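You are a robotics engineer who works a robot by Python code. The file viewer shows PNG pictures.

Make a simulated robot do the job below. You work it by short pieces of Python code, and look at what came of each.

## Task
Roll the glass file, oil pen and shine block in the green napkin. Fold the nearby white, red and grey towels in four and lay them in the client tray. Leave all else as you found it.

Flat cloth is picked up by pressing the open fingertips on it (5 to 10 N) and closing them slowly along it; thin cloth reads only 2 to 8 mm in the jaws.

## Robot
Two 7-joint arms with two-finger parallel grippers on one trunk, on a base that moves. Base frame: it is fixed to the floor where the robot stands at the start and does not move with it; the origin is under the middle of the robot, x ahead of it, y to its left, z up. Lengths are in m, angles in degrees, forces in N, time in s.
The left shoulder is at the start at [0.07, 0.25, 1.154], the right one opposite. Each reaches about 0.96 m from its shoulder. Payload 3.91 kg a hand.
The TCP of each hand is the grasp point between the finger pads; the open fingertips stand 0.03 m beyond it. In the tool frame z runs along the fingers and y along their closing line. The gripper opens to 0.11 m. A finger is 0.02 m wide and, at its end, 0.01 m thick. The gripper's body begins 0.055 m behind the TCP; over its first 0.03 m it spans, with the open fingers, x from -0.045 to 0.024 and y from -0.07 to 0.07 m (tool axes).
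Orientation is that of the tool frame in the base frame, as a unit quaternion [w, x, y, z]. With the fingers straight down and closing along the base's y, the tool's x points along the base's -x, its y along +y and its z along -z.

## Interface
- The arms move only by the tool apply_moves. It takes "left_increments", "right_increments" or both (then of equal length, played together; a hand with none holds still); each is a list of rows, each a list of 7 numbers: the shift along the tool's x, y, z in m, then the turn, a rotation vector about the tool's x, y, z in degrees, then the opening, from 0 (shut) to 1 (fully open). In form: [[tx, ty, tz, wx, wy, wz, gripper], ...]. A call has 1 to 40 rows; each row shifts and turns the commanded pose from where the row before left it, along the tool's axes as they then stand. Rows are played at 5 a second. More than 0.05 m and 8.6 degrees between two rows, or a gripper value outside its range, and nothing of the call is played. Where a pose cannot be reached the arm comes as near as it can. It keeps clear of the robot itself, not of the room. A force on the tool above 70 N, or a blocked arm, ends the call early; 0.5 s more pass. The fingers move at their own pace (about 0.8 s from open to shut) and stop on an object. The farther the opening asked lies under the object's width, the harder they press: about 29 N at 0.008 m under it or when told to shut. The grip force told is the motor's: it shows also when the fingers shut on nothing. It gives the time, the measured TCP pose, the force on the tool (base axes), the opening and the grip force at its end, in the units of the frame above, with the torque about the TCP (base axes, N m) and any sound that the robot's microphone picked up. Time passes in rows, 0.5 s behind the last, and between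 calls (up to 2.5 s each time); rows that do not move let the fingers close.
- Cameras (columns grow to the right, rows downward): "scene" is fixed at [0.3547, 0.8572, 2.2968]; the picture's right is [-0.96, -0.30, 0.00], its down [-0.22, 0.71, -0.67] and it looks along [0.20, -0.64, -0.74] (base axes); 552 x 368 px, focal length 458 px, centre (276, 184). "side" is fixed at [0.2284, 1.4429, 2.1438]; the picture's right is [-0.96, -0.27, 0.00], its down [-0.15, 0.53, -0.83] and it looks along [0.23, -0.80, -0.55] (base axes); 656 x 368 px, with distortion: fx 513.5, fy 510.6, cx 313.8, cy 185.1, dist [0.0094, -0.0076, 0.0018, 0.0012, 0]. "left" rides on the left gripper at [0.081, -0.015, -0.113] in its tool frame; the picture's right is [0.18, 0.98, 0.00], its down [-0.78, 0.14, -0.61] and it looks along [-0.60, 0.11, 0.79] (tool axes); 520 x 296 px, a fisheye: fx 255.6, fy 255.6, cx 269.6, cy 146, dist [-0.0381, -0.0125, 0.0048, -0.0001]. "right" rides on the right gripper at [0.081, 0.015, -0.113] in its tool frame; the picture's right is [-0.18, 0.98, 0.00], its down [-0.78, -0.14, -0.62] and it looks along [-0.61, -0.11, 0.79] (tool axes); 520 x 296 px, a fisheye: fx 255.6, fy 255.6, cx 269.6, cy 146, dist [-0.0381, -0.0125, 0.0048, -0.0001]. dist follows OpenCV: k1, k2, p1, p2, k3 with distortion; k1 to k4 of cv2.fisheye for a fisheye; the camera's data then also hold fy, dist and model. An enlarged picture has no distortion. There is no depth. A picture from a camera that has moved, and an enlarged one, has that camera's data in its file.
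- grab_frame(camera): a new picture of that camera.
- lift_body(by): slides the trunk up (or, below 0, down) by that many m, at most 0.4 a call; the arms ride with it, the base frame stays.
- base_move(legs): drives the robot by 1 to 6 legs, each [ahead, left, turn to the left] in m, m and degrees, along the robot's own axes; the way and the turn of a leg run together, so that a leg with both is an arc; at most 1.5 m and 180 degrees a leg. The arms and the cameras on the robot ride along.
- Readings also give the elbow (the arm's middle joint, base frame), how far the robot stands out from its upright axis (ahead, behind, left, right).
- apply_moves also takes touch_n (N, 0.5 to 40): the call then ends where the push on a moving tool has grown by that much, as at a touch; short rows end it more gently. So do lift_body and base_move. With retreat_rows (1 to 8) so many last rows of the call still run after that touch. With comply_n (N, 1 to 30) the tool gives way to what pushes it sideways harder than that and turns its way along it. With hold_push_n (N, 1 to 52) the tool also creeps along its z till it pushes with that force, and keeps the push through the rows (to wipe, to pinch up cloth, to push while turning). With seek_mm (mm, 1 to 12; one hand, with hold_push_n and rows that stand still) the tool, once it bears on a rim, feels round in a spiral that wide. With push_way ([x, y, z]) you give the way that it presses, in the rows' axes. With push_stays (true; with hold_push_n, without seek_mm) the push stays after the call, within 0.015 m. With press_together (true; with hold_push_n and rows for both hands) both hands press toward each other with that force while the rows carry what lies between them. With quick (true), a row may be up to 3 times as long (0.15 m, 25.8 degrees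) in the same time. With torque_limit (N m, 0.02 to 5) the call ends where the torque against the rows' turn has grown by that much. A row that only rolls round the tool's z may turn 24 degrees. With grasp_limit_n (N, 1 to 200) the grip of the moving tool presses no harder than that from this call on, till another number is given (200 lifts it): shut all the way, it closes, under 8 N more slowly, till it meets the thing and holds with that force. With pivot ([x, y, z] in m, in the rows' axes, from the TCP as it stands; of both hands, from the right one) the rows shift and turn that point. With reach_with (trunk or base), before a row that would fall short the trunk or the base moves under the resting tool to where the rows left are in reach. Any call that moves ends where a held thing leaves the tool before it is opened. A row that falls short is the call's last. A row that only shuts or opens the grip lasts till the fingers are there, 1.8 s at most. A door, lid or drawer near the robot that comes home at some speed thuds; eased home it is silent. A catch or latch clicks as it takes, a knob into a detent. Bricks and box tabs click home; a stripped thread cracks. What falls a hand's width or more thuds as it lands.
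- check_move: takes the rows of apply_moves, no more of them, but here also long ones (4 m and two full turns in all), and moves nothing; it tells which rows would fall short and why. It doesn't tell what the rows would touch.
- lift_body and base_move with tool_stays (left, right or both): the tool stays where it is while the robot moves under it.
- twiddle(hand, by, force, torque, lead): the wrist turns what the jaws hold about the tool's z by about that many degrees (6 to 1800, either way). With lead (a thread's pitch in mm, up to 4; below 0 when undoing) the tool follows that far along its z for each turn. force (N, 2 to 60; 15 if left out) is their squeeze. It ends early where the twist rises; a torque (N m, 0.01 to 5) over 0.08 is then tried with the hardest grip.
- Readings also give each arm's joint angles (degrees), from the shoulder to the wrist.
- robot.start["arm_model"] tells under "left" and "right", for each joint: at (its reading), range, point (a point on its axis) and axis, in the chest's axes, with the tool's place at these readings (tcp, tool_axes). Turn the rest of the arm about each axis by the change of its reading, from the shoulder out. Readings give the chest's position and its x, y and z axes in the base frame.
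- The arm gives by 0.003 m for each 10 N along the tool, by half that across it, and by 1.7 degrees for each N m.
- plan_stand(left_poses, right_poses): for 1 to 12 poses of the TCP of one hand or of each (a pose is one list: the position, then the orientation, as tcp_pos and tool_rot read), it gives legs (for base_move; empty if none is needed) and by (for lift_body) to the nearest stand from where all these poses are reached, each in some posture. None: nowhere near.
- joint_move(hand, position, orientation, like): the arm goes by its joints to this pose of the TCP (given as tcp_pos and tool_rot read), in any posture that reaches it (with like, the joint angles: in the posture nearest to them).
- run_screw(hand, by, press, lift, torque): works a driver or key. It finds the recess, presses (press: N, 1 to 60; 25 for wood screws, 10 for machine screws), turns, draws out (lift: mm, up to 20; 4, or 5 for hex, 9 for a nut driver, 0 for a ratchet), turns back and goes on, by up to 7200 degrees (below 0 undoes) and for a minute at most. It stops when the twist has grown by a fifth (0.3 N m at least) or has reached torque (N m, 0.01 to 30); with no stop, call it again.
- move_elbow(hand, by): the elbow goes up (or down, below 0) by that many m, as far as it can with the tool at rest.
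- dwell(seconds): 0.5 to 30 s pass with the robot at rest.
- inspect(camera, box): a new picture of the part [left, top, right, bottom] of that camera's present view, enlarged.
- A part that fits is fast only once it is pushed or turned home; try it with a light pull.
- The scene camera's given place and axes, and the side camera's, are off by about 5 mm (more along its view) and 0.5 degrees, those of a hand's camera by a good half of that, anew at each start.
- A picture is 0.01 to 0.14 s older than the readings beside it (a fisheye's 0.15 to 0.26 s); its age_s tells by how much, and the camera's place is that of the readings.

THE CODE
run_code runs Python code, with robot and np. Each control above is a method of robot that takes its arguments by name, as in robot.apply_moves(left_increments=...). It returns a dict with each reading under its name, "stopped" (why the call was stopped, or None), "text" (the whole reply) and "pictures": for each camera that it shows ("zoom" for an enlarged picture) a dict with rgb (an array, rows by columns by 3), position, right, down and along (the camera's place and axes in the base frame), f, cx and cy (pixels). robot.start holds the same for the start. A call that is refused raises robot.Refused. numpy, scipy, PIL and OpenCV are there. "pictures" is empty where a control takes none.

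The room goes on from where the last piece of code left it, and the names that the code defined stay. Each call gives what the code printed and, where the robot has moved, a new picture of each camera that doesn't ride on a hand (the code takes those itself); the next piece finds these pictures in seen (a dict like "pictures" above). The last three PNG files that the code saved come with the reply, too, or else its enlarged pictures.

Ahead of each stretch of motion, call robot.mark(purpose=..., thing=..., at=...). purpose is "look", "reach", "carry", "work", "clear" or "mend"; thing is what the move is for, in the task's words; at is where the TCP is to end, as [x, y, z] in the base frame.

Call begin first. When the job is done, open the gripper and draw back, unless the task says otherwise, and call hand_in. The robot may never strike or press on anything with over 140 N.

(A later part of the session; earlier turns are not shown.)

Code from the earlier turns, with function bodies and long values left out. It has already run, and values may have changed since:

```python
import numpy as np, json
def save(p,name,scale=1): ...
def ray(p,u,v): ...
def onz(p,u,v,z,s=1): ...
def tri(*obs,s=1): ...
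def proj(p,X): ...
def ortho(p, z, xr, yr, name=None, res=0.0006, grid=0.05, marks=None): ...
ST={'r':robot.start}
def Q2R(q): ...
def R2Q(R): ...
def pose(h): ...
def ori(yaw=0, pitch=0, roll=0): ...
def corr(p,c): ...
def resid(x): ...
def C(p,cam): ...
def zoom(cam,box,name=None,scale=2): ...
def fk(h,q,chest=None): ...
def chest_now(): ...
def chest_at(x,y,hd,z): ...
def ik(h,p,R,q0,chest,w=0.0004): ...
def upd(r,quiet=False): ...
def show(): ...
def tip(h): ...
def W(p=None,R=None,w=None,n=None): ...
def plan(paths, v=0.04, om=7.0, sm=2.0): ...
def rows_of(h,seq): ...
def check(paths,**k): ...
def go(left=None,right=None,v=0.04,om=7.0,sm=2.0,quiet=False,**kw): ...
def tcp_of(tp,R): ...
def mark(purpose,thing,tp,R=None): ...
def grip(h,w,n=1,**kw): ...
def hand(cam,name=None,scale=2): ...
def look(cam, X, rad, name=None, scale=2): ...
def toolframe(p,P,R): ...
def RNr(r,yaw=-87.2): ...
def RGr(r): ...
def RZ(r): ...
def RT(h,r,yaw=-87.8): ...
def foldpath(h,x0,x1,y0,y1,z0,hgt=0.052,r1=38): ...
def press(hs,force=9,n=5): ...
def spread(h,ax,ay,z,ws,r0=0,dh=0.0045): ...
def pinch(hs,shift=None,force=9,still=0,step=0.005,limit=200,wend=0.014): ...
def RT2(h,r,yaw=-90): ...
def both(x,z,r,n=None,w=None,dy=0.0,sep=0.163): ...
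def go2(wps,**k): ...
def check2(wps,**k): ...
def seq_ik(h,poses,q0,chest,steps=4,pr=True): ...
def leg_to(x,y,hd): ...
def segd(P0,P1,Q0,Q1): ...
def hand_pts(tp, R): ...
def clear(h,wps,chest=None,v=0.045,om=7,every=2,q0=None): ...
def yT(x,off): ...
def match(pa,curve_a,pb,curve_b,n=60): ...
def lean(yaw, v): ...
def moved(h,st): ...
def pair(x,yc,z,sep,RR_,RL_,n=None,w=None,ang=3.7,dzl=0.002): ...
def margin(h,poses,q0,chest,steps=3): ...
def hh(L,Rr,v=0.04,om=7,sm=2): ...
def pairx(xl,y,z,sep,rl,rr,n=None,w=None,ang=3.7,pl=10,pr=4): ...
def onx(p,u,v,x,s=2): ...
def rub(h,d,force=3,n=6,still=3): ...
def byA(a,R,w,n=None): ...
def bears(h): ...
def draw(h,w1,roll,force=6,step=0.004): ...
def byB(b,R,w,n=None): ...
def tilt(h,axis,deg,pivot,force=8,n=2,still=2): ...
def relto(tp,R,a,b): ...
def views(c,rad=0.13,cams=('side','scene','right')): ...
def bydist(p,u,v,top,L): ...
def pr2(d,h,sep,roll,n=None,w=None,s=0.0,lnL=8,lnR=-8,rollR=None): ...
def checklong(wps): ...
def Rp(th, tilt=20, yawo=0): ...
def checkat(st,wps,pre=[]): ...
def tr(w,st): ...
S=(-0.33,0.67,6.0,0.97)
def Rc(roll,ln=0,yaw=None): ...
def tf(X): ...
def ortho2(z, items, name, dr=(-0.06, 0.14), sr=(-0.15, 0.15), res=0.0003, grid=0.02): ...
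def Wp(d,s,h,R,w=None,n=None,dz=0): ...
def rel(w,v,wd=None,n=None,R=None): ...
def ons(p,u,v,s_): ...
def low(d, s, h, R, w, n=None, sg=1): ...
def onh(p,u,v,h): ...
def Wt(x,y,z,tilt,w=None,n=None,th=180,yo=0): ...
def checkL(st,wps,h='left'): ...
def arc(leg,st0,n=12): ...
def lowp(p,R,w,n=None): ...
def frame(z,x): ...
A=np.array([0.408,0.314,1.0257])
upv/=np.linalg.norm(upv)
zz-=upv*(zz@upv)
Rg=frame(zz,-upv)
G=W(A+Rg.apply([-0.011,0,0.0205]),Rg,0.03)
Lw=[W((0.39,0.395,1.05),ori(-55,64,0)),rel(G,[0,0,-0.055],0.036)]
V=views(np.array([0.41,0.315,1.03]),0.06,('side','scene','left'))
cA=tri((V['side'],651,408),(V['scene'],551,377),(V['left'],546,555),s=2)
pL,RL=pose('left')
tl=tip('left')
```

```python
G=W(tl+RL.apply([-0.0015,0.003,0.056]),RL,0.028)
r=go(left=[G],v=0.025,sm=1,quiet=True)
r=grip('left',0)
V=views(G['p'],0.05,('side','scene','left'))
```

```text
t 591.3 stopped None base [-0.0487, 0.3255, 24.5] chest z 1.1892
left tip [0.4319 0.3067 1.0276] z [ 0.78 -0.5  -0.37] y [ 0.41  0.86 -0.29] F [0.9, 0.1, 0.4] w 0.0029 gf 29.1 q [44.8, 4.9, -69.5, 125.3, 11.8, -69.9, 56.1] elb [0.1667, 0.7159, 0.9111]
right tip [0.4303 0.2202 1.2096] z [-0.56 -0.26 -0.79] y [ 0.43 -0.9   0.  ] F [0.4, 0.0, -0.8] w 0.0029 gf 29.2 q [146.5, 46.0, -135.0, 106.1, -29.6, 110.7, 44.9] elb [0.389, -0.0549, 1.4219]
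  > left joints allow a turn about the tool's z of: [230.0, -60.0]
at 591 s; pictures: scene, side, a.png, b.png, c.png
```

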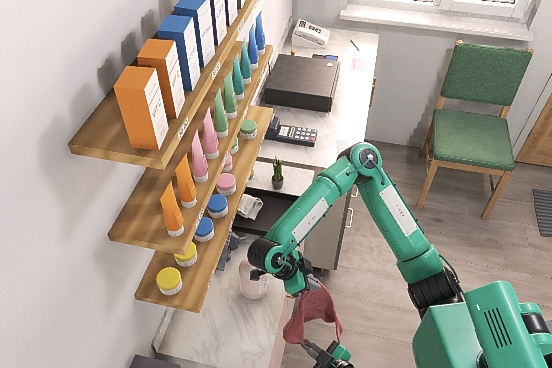

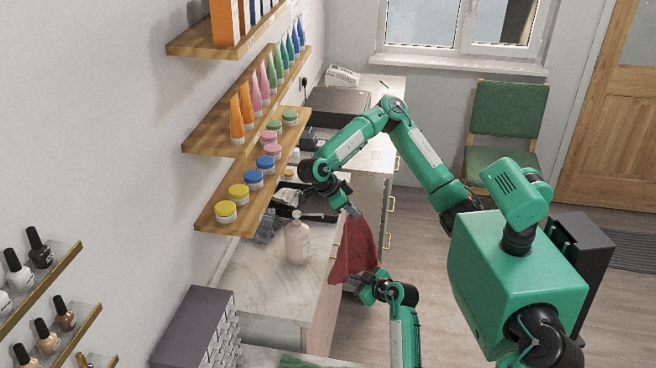

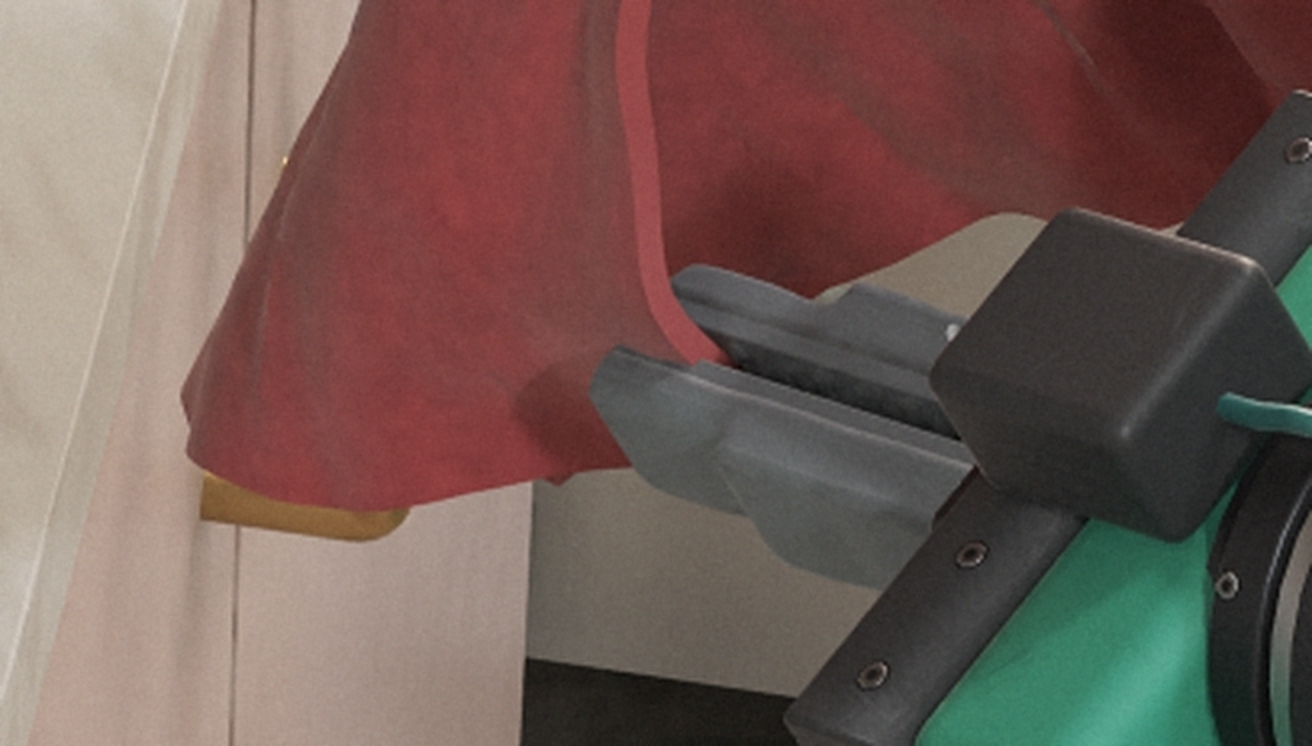

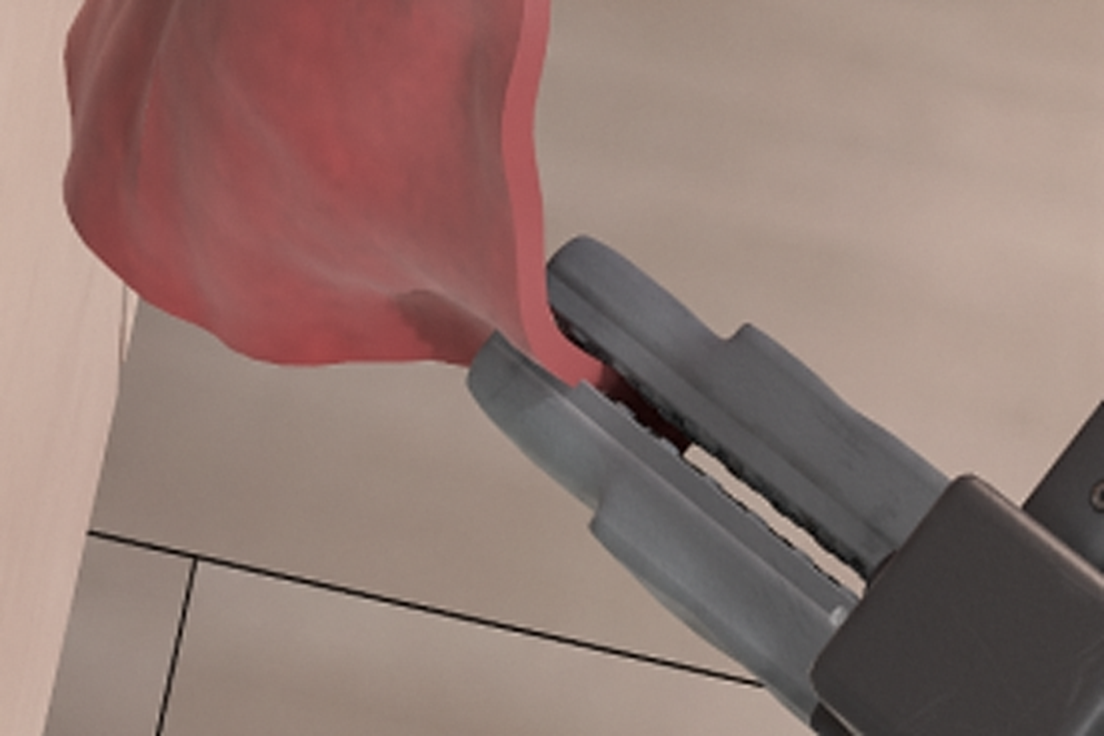

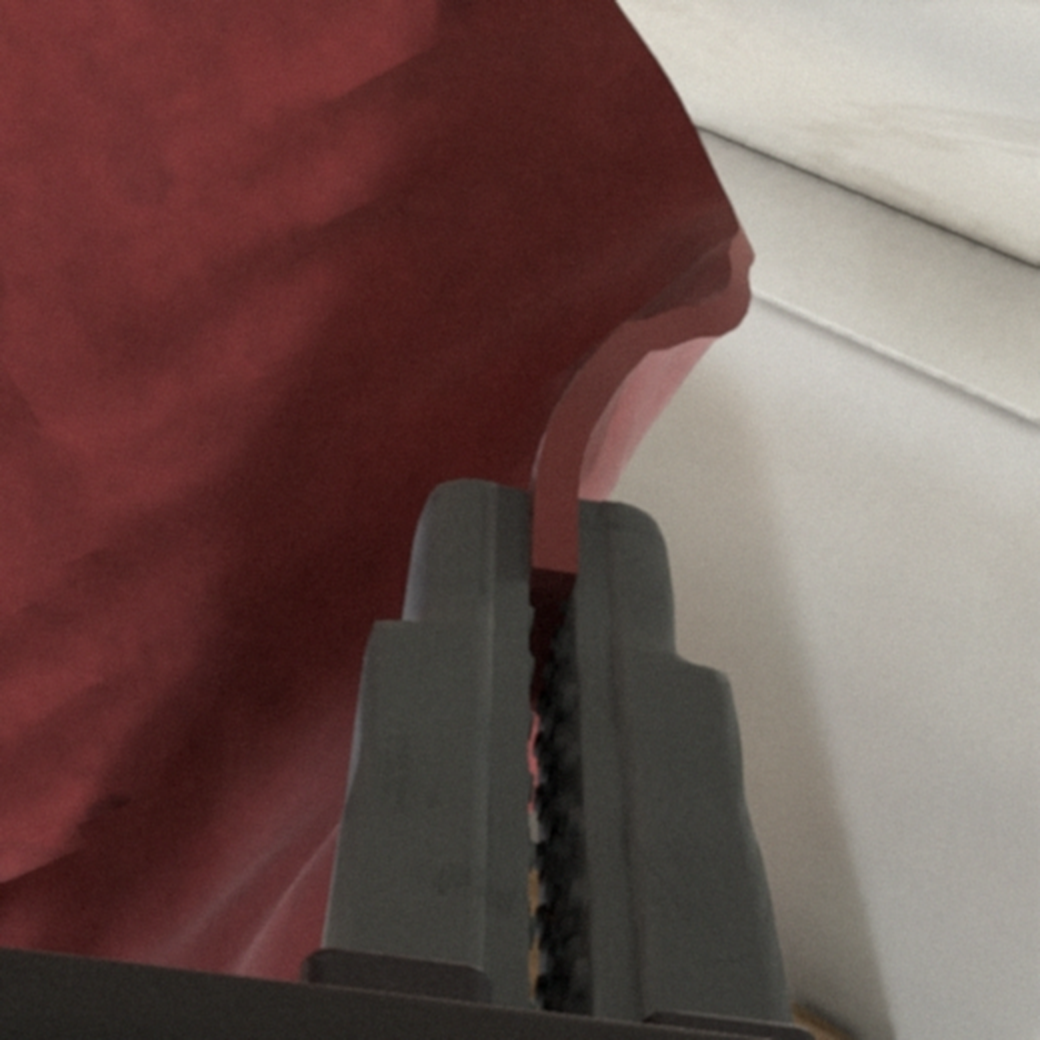

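```python
here=ST['r']['robot x, y, heading']
def spans(Lw,Rw,**k):
    pl=plan({'left':Lw,'right':Rw},**k);out=[]
    for (p,R,g),(q,S_,k_) in zip(pl['left'],pl['right']):
        out.append((np.linalg.norm(p+R.apply([-.01,0,.01])-q-S_.apply([.01,0,.01])),np.linalg.norm(p+R.apply([-.01,0,.03])-q-S_.apply([.01,0,.03]))))
    out=np.array(out);print('edge span',out[:,0].round(3));print('tip span max',out[:,1].max().round(3))
sep=0.208
top=[tr(w,S) for w in pr2(-0.04,0.182,sep,0)];print(top[0]['p'],top[1]['p'])
Lw=[W((0.42,0.41,1.08),ori(-48,48,-4)),W((0.41,0.57,1.14),ori(-62,24,0)),top[0]]
Rw=[W((0.44,0.28,1.195),ori(-125,22,0)),W((0.47,0.395,1.175),ori(-92,4,0)),top[1]]
spans(Lw,Rw);hh(Lw,Rw);check({'left':Lw,'right':Rw});clear('left',Lw);clear('right',Rw)
```

```text
[0.4154 0.7033 1.1657] [0.4947 0.511  1.1612]
edge span [0.197 0.191 0.184 0.178 0.174 0.17  0.166 0.165 0.165 0.167 0.171 0.175
 0.18  0.184 0.188 0.192 0.194]
tip span max 0.188
hand-hand clearance (np.float64(0.076), 12)
17 rows: every row is in reach
end q [  88.   33.  -57.   96.   96. -115.  -27.] joint margin 0.0
   nozzle (np.float64(0.256), 'hand', 0, array([0.171, 0.724, 0.918]))
   lotion (np.float64(0.265), 'hand', 0, array([0.171, 0.724, 0.918]))
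   shelf (np.float64(0.276), 'hand', 6, array([0.186, 0.841, 1.052]))
   plant (np.float64(0.717), 'hand', 0, array([0.171, 0.724, 0.918]))
   roll (np.float64(0.21), 'hand', 0, array([0.171, 0.724, 0.918]))
   counter (np.float64(0.176), 'hand', 0, array([0.171, 0.724, 0.918]))
   chest (np.float64(0.292), 'hand', 6, array([0.186, 0.841, 1.052]))
   rim (np.float64(0.464), 'hand', 0, array([0.171, 0.724, 0.918]))
end q [ 123.   25. -106.   93.  -57.   81.  -26.] joint margin 5.0
   nozzle (np.float64(0.216), 'hand', 0, array([ 0.394, -0.051,  1.422]))
   lotion (np.float64(0.266), 'hand', 0, array([ 0.394, -0.051,  1.422]))
   shelf (np.float64(0.118), 'hand', 0, array([ 0.394, -0.051,  1.422]))
   plant (np.float64(0.518), 'upper', 0, array([ 0.394, -0.051,  1.422]))
   roll (np.float64(0.351), 'hand', 16, array([0.47 , 0.114, 1.384]))
   counter (np.float64(0.292), 'hand', 12, array([0.446, 0.061, 1.412]))
   chest (np.float64(0.247), 'hand', 16, array([0.47 , 0.114, 1.384]))
   rim (np.float64(0.458), 'upper', 14, array([0.462, 0.096, 1.395]))
at 591 s; pictures: scene, side
```

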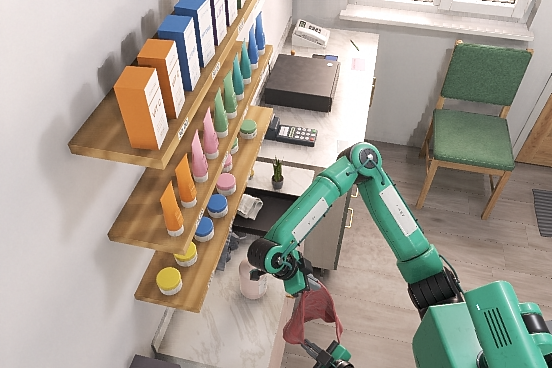

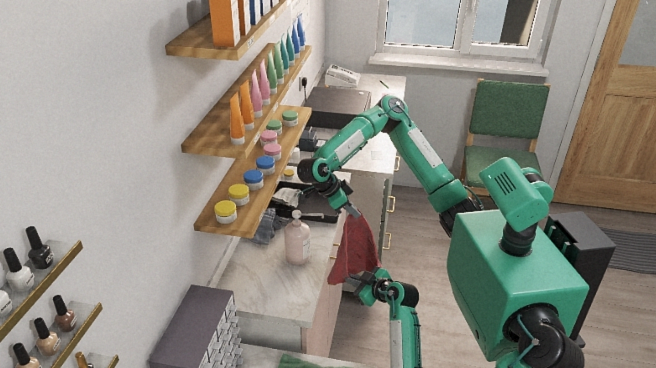

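```python
sep=0.211
top=[tr(w,S) for w in pr2(-0.04,0.18,sep,0)];Lw[-1],Rw[-1]=top
mark('work','red towel',top[0]['p'],top[0]['R'])
r=go(left=Lw,right=Rw,v=0.035,om=6)
V['left']=hand('left','a.png',2);V['right']=hand('right','b.png',2)
V['right2']=zoom('right',[140,0,380,160],'c.png',2)
```

```text
t 596.4 stopped None base [-0.0487, 0.3255, 24.5] chest z 1.1901
left tip [0.4141 0.704  1.1649] z [ 0.05 -0.12 -0.99] y [0.92 0.38 0.  ] F [0.8, 0.5, -0.1] w 0.0029 gf 28.9 q [99.4, 37.4, -73.5, 96.7, 104.2, -104.0, -28.4] elb [0.1129, 0.925, 1.25]
right tip [0.4975 0.509  1.1597] z [-0.05  0.13 -0.99] y [0.93 0.38 0.  ] F [0.3, -0.1, -0.3] w 0.0029 gf 29.3 q [122.8, 26.7, -106.1, 94.3, -58.0, 80.3, -25.2] elb [0.4682, 0.1079, 1.3841]
  > left joints allow a turn about the tool's z of: [140.0, -210.0]
  > right joints allow a turn about the tool's z of: [220.0, -150.0]
at 598 s; pictures: scene, side, a.png, b.png, c.png
```

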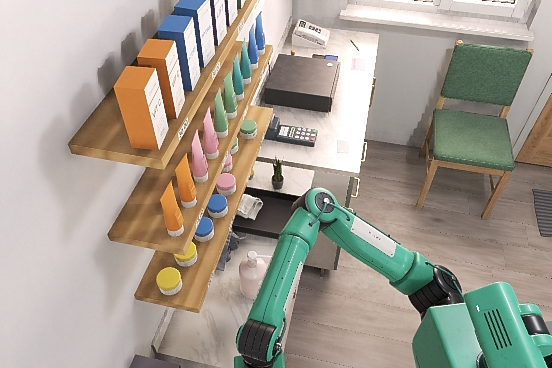

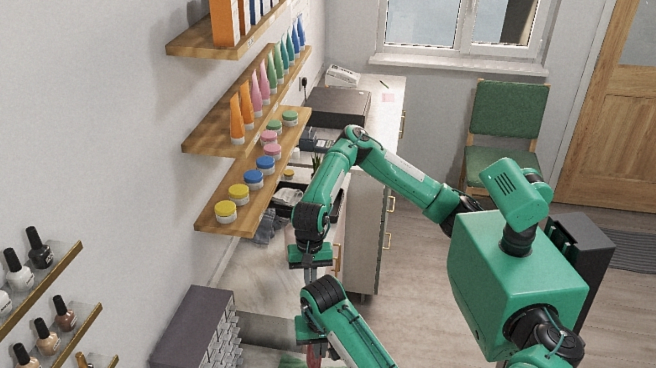

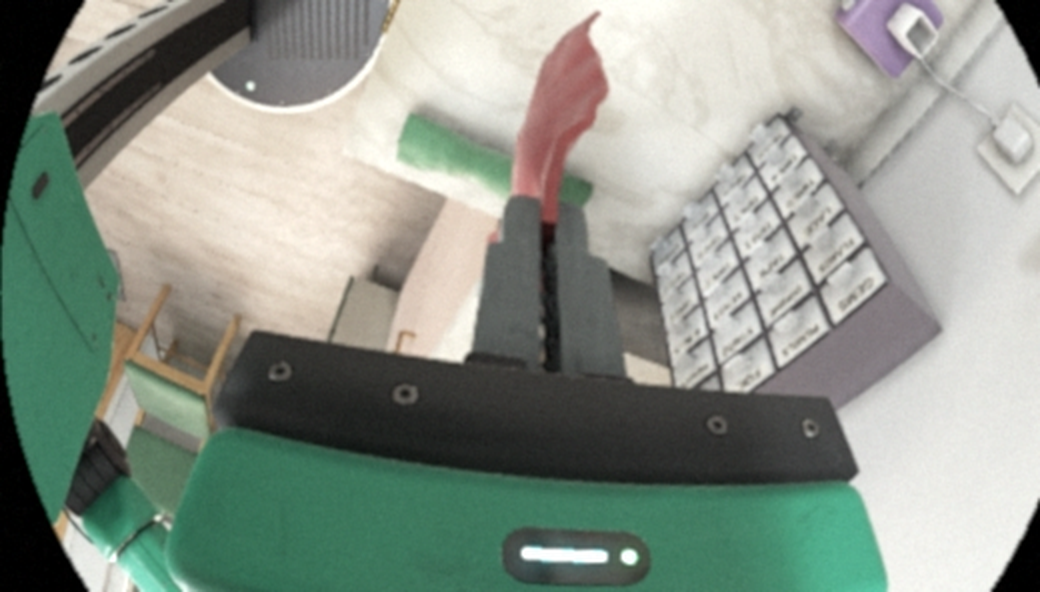

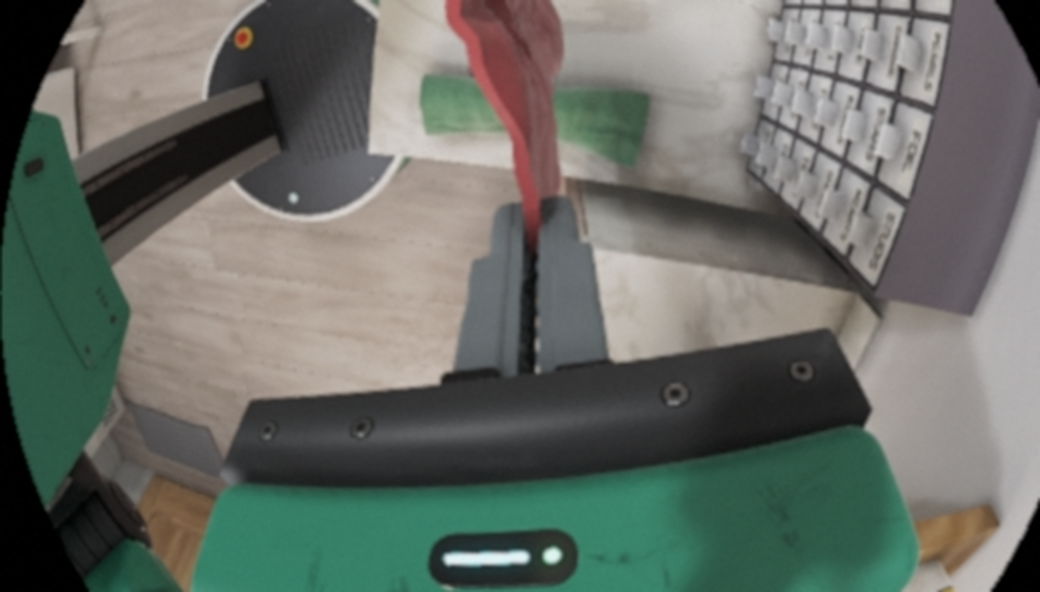

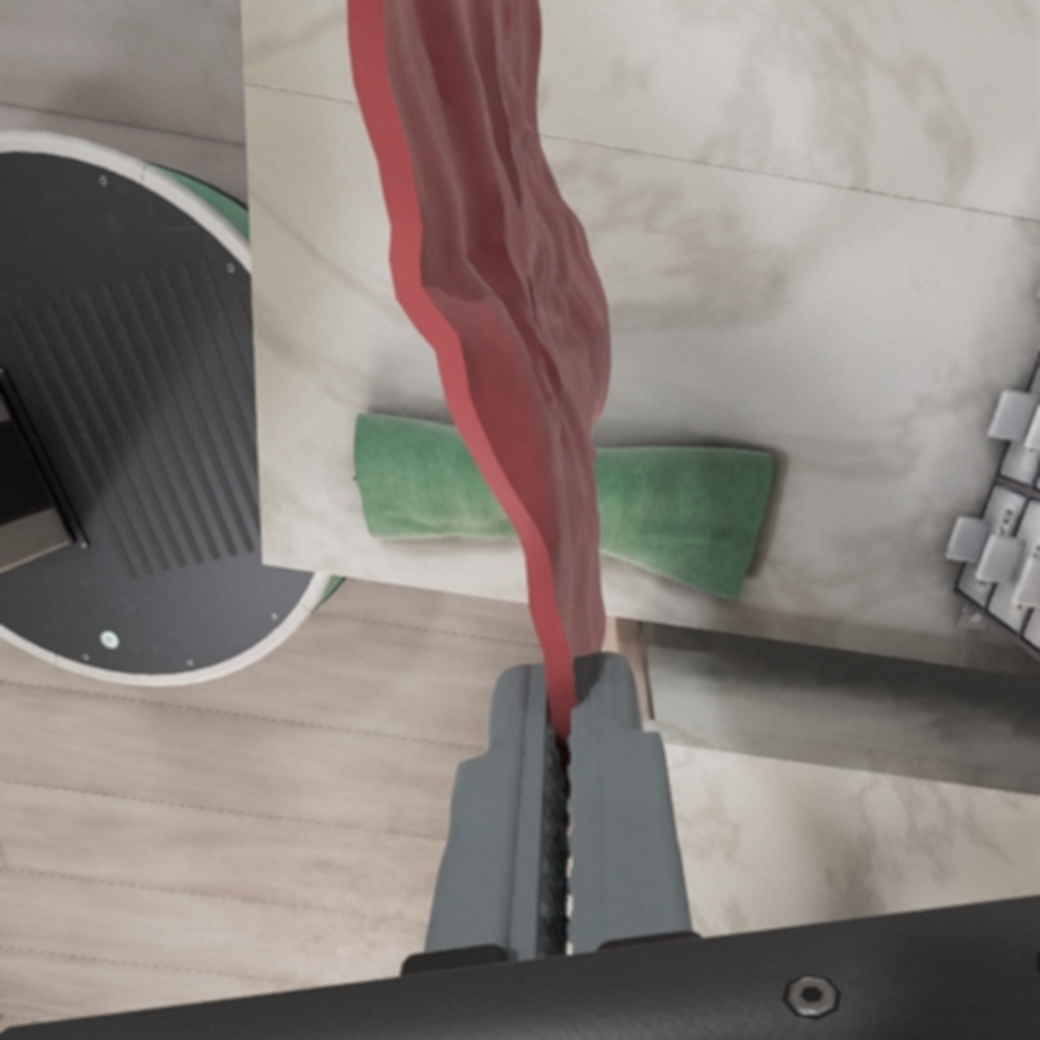

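```python
w=pr2(-0.04,0.18,sep,0)[0]
mark('carry','red towel',w['p'],w['R'])
r=robot.base_move(legs=[leg_to(*S[:3])]);upd(r,True);print(r['stopped'],r['robot x, y, heading'])
here=ST['r']['robot x, y, heading']
print(tf(tip('left')),tf(tip('right')))
if not r['stopped'] and max(tf(tip('left'))[0],tf(tip('right'))[0])<-0.022:
    r=robot.lift_body(by=S[3]-ST['r']['chest position'][2]);upd(r)
print(tf(tip('left')),tf(tip('right')))
V['left']=hand('left','a.png',2);V['right']=hand('right','b.png',2)
```

```text
None [-0.3306, 0.6728, 6.3]
[-0.0415  0.11    0.4002] [-0.0379 -0.1019  0.3955]
t 604.6 stopped None base [-0.3306, 0.6729, 6.3] chest z 0.9699
left tip [0.2279 0.8862 0.9456] z [ 0.01 -0.14 -0.99] y [1.   0.08 0.  ] F [0.9, 0.1, 0.1] w 0.0029 gf 29.1 q [99.3, 37.4, -73.3, 96.6, 104.1, -104.1, -28.4] elb [0.0129, 1.19, 1.0289]
right tip [0.2462 0.6754 0.9409] z [-0.01  0.14 -0.99] y [1.   0.07 0.  ] F [0.4, -0.2, 0.0] w 0.0029 gf 28.8 q [122.9, 26.4, -106.1, 94.0, -57.9, 80.7, -25.3] elb [0.0938, 0.3048, 1.165]
[-0.0418  0.1093  0.1811] [-0.0379 -0.1022  0.1764]
at 606 s; pictures: scene, side, a.png, b.png
```

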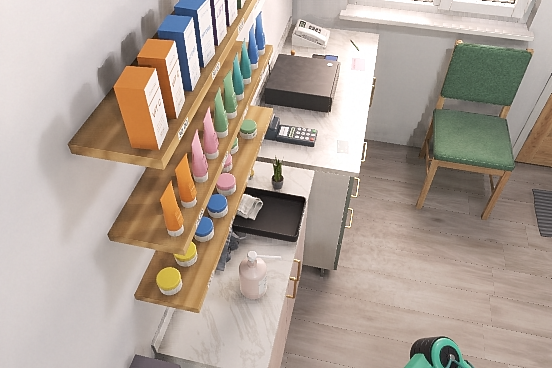

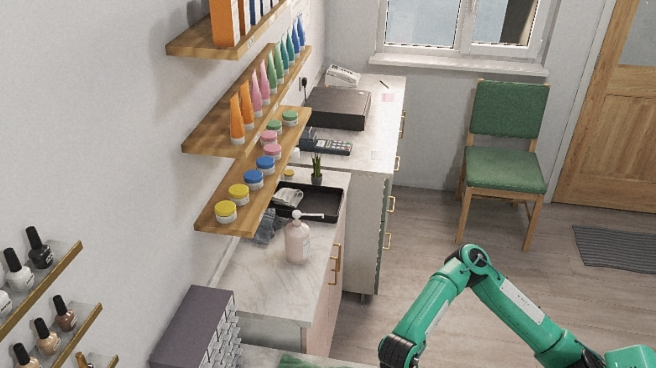

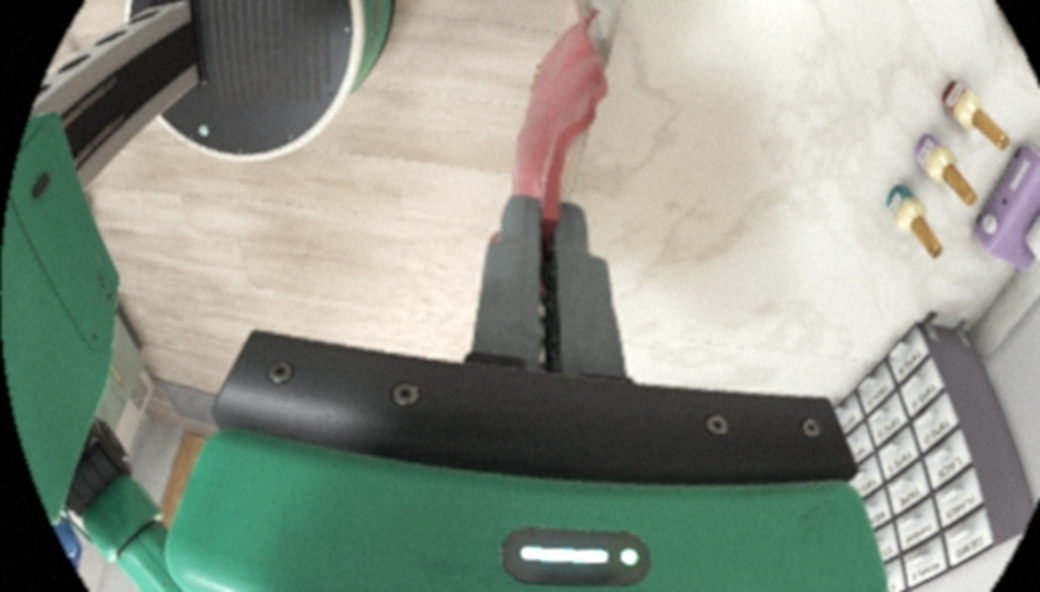

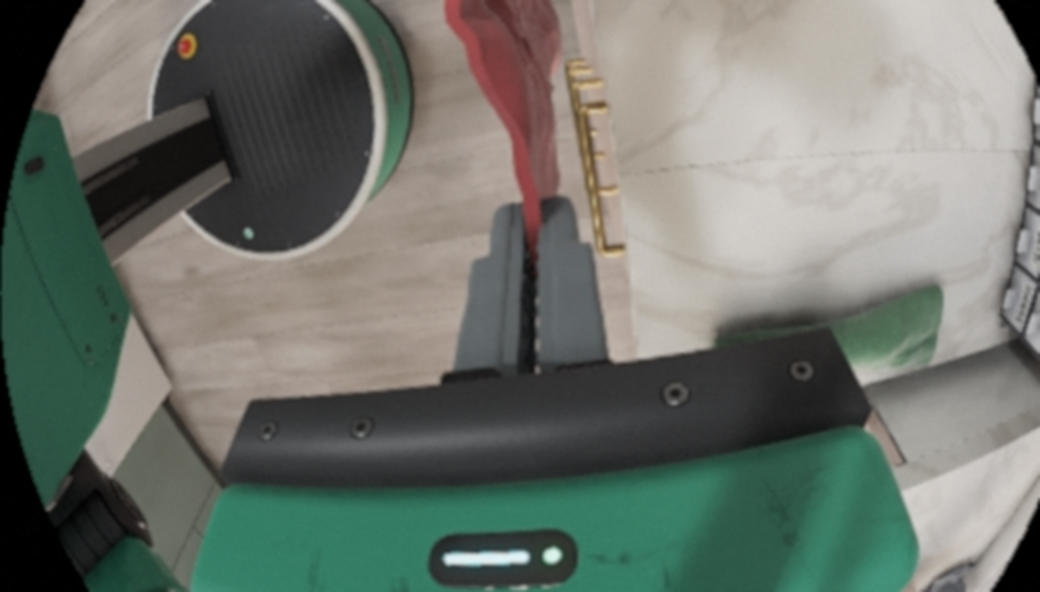

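```python
sep=0.214
wps=[pr2(0.04,0.165,sep,-6),pr2(0.148,0.072,sep,-10)]
check2(wps,v=0.022)
mark('work','red towel',wps[-1][0]['p'],wps[-1][0]['R'])
r=go2(wps,v=0.022)
V['left']=hand('left','a.png',2);V['right']=hand('right','b.png',2)
ortho2(0.003,[(V['left'],0),(V['right'],-0.0045)],'c.png',dr=(-0.06,0.17),sr=(-0.16,0.16),res=0.00035)
```

```text
13 rows: every row is in reach
t 608.7 stopped None base [-0.3306, 0.6729, 6.3] chest z 0.9703
left tip [0.4184 0.8969 0.836 ] z [-0.16 -0.15 -0.98] y [ 0.98  0.06 -0.17] F [0.7, 0.0, 0.4] w 0.0029 gf 28.8 q [94.7, 12.9, -84.0, 39.7, 99.0, -103.0, -62.8] elb [0.098, 1.04, 1.0051]
right tip [0.4319 0.6828 0.8311] z [-0.18  0.12 -0.98] y [ 0.98  0.07 -0.18] F [0.1, -0.1, -0.2] w 0.0029 gf 28.7 q [102.1, 6.6, -107.7, 39.6, -57.9, 93.1, -55.9] elb [0.1598, 0.446, 1.0491]
  > left joints allow a turn about the tool's z of: [100.0, -240.0]
  > right joints allow a turn about the tool's z of: [240.0, -110.0]
at 610 s; pictures: scene, side, a.png, b.png, c.png
```

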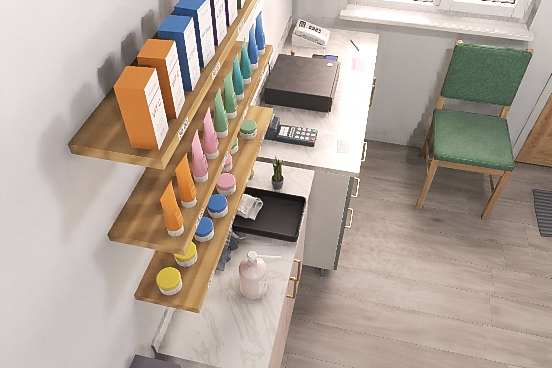

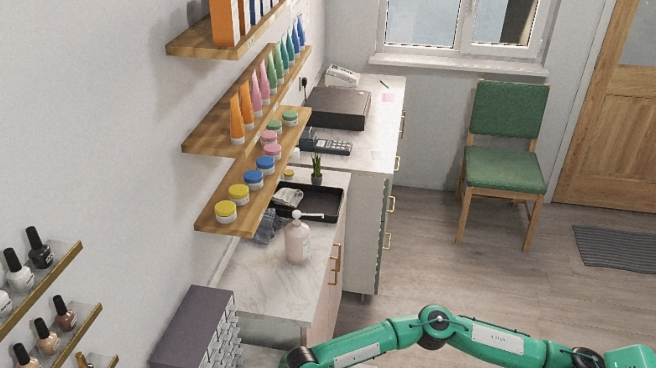

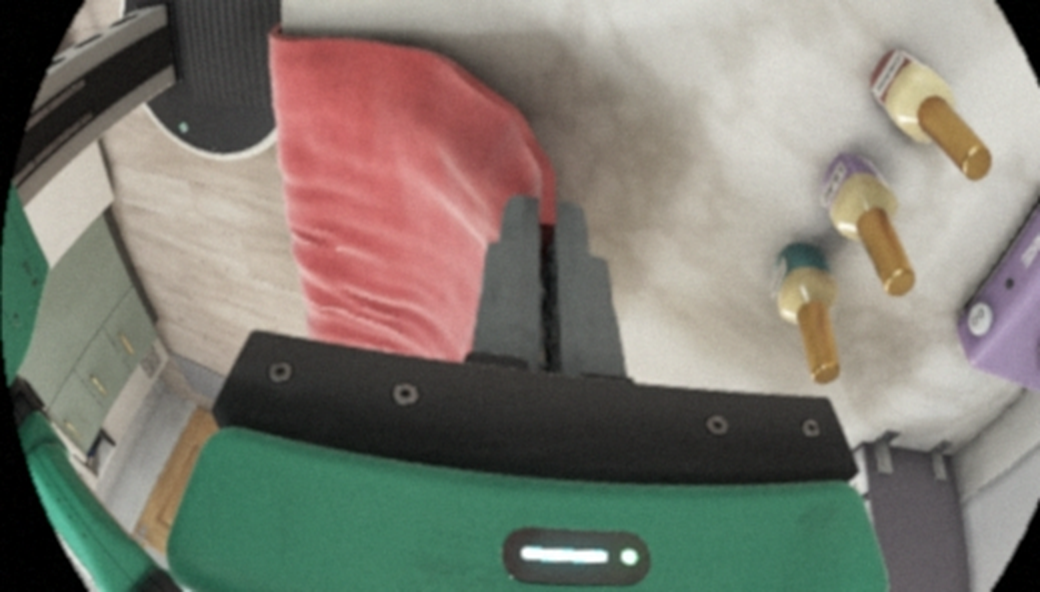

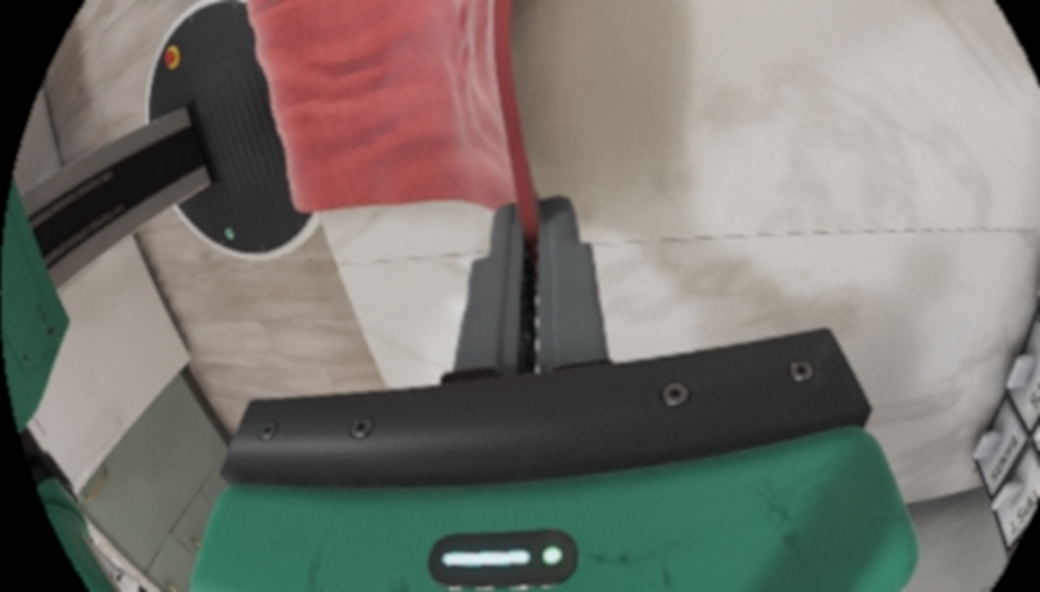

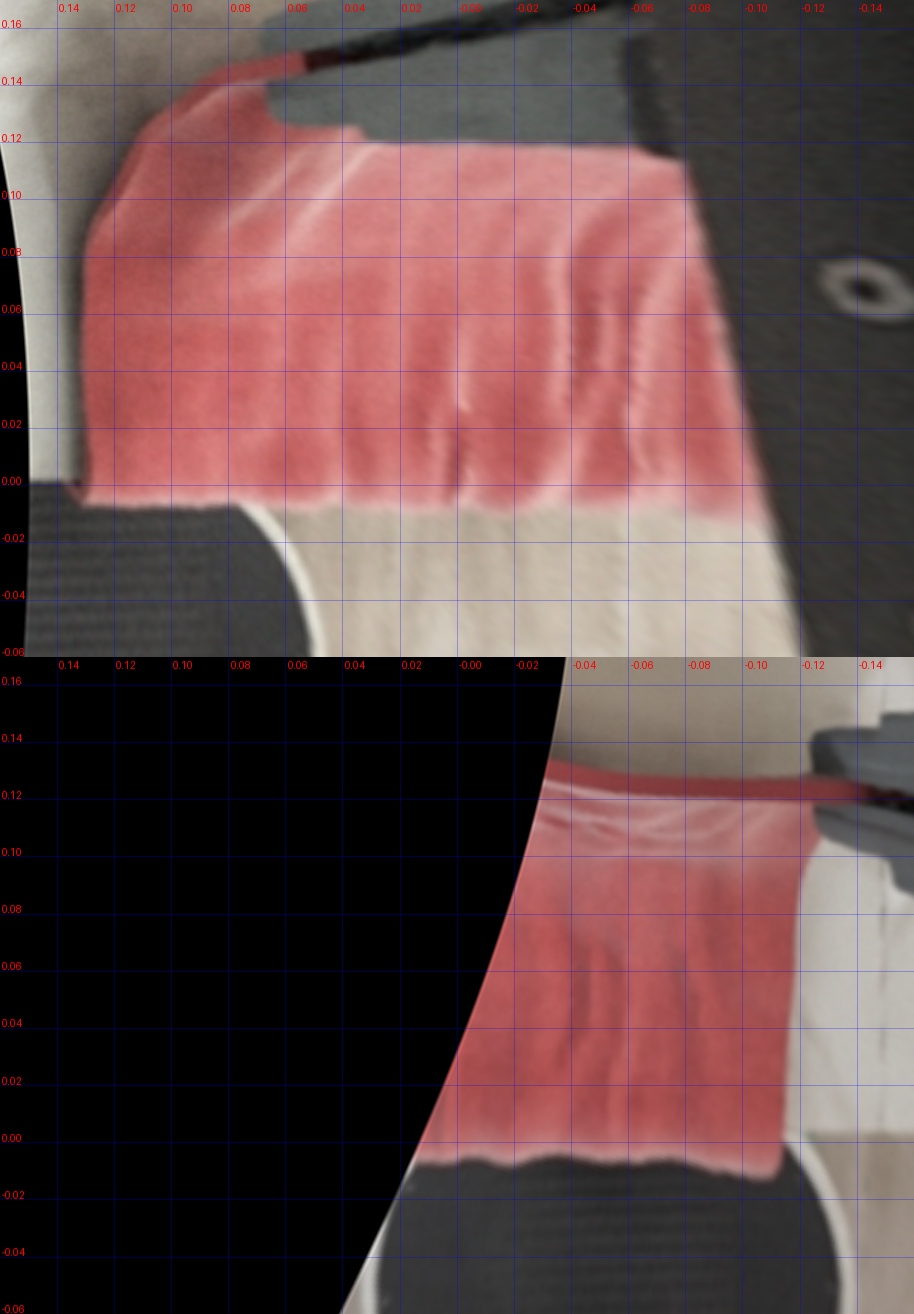

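```python
Z1=zoom('left',[110,0,170,50],'a.png',2)
Z2=zoom('right',[125,75,185,125],'b.png',2)
pts=[(552,222),(550,200),(546,170),(535,140),(518,115),(480,82),(440,55),(380,43),(280,37)]
P=np.array([ons(V['left'],u,v,s_) for (u,v),s_ in zip(pts,(0.121,0.12,0.122,0.124,0.125,0.127,0.129,0.13,0.129))]);print(P,np.linalg.norm(np.diff(P,axis=0),axis=1).cumsum())
print(tf(V['left']['position']),tf(V['right']['position']))
```

```text
[[ 0.1533  0.121   0.0898]
 [ 0.1509  0.12    0.0783]
 [ 0.1469  0.122   0.0656]
 [ 0.1401  0.124   0.0518]
 [ 0.1308  0.125   0.038 ]
 [ 0.1108  0.127   0.0201]
 [ 0.0872  0.129   0.0031]
 [ 0.0571  0.13    0.0011]
 [-0.0002  0.129   0.0016]] [0.0118 0.0253 0.0408 0.0574 0.0844 0.1135 0.1437 0.201 ]
[0.1571 0.2064 0.2024] [ 0.1886 -0.0465  0.2136]
at 610 s; pictures: a.png, b.png
```

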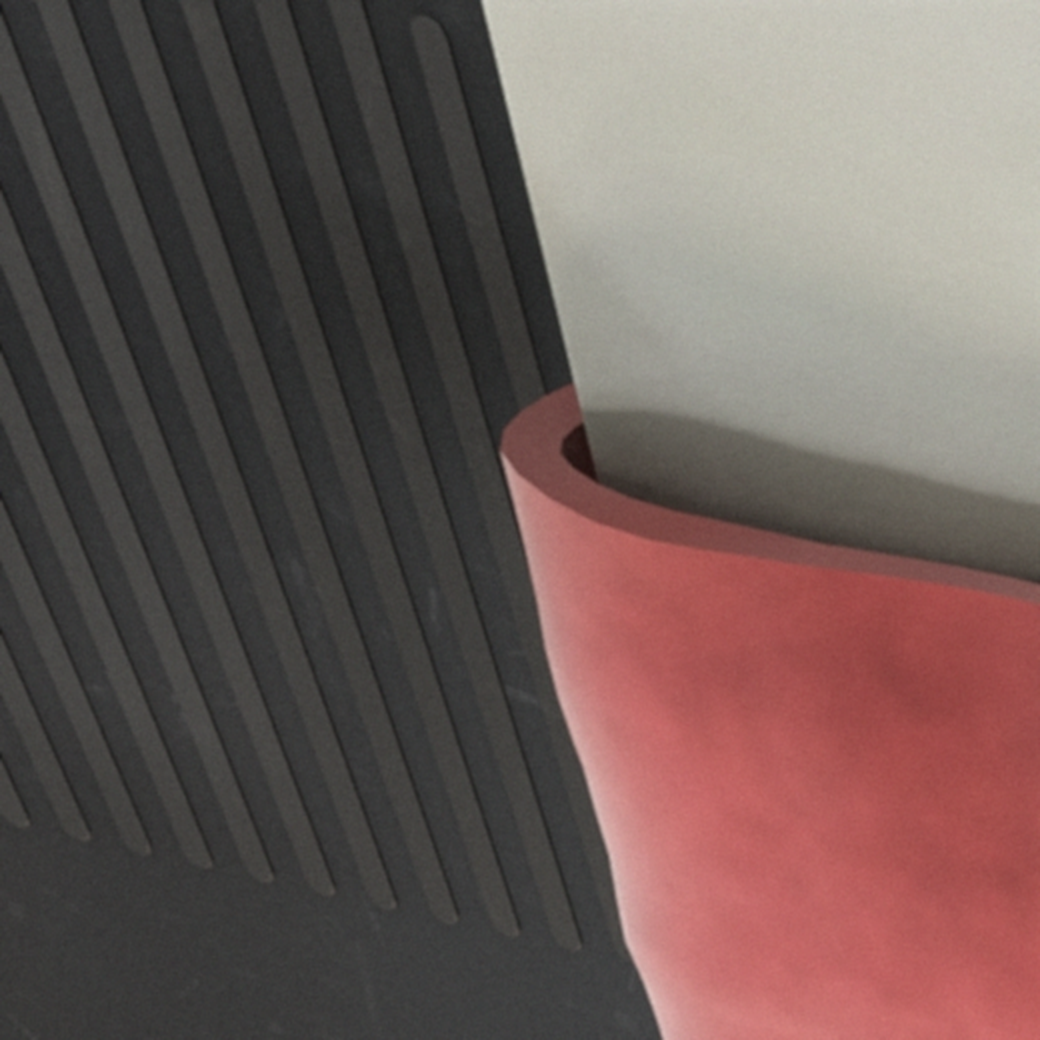

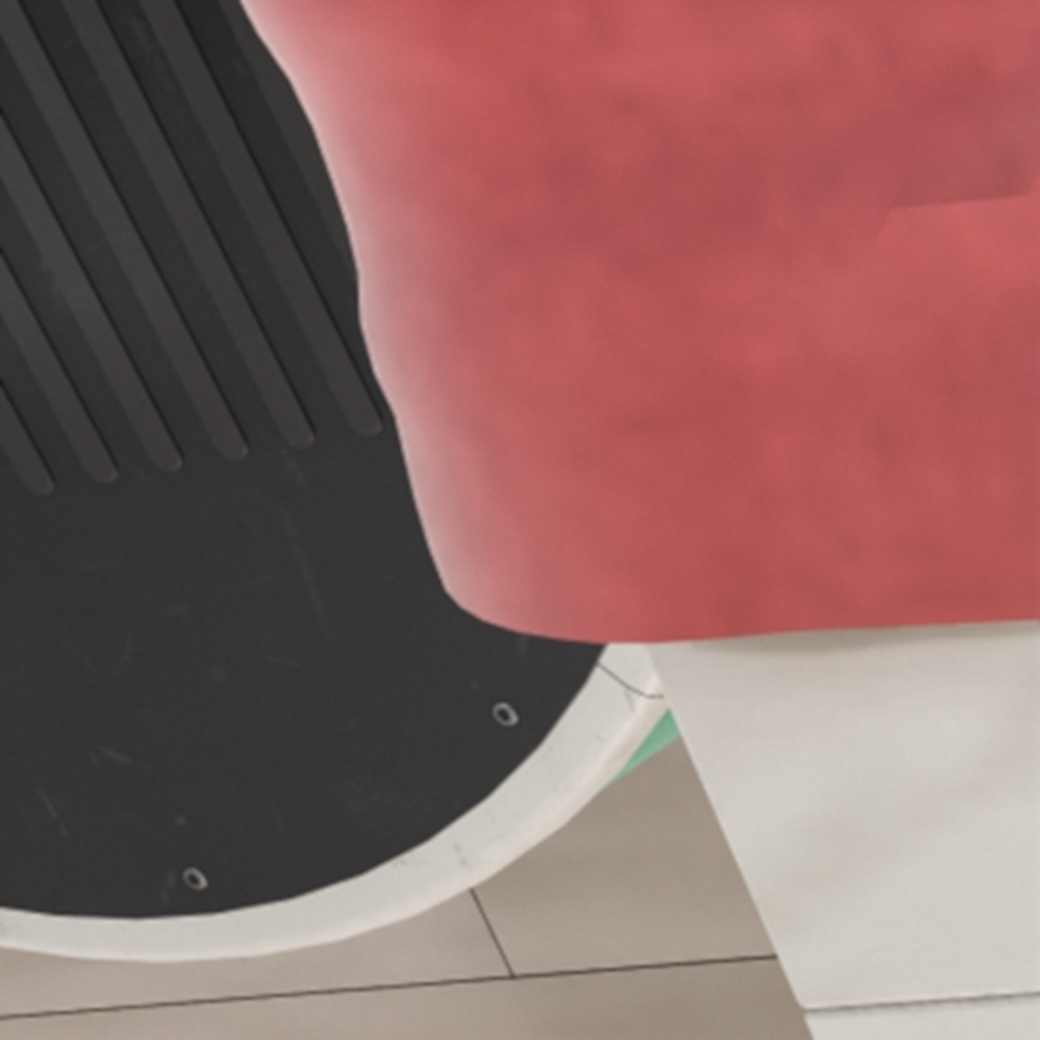

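```python
wps=[pr2(0.168,0.072,sep,-10)]
check2(wps,v=0.015)
mark('work','red towel',wps[-1][0]['p'],wps[-1][0]['R'])
r=go2(wps,v=0.012,sm=1)
V['left']=hand('left');V['right']=hand('right')
Z1=zoom('left',[95,0,165,60],'a.png',2)
Z2=zoom('right',[110,70,180,130],'b.png',2)
ortho2(0.003,[(V['left'],0),(V['right'],-0.0045)],'c.png',dr=(-0.06,0.17),sr=(-0.16,0.16),res=0.00035)
```

```text
4 rows: every row is in reach
t 611.3 stopped None base [-0.3306, 0.6729, 6.3] chest z 0.9703
left tip [0.4377 0.8984 0.8364] z [-0.16 -0.15 -0.98] y [ 0.98  0.07 -0.17] F [0.7, -0.1, -0.2] w 0.0029 gf 28.8 q [95.2, 7.1, -84.4, 27.4, 97.7, -104.0, -69.1] elb [0.107, 1.0012, 1.009]
right tip [0.4529 0.6842 0.8321] z [-0.18  0.13 -0.98] y [ 0.98  0.07 -0.17] F [0.2, -0.1, -0.4] w 0.0029 gf 29.3 q [100.4, 1.7, -107.6, 28.1, -58.4, 95.8, -61.5] elb [0.1601, 0.481, 1.0371]
  > left joints allow a turn about the tool's z of: [100.0, -240.0]
  > right joints allow a turn about the tool's z of: [240.0, -110.0]
at 612 s; pictures: scene, side, a.png, b.png, c.png
```

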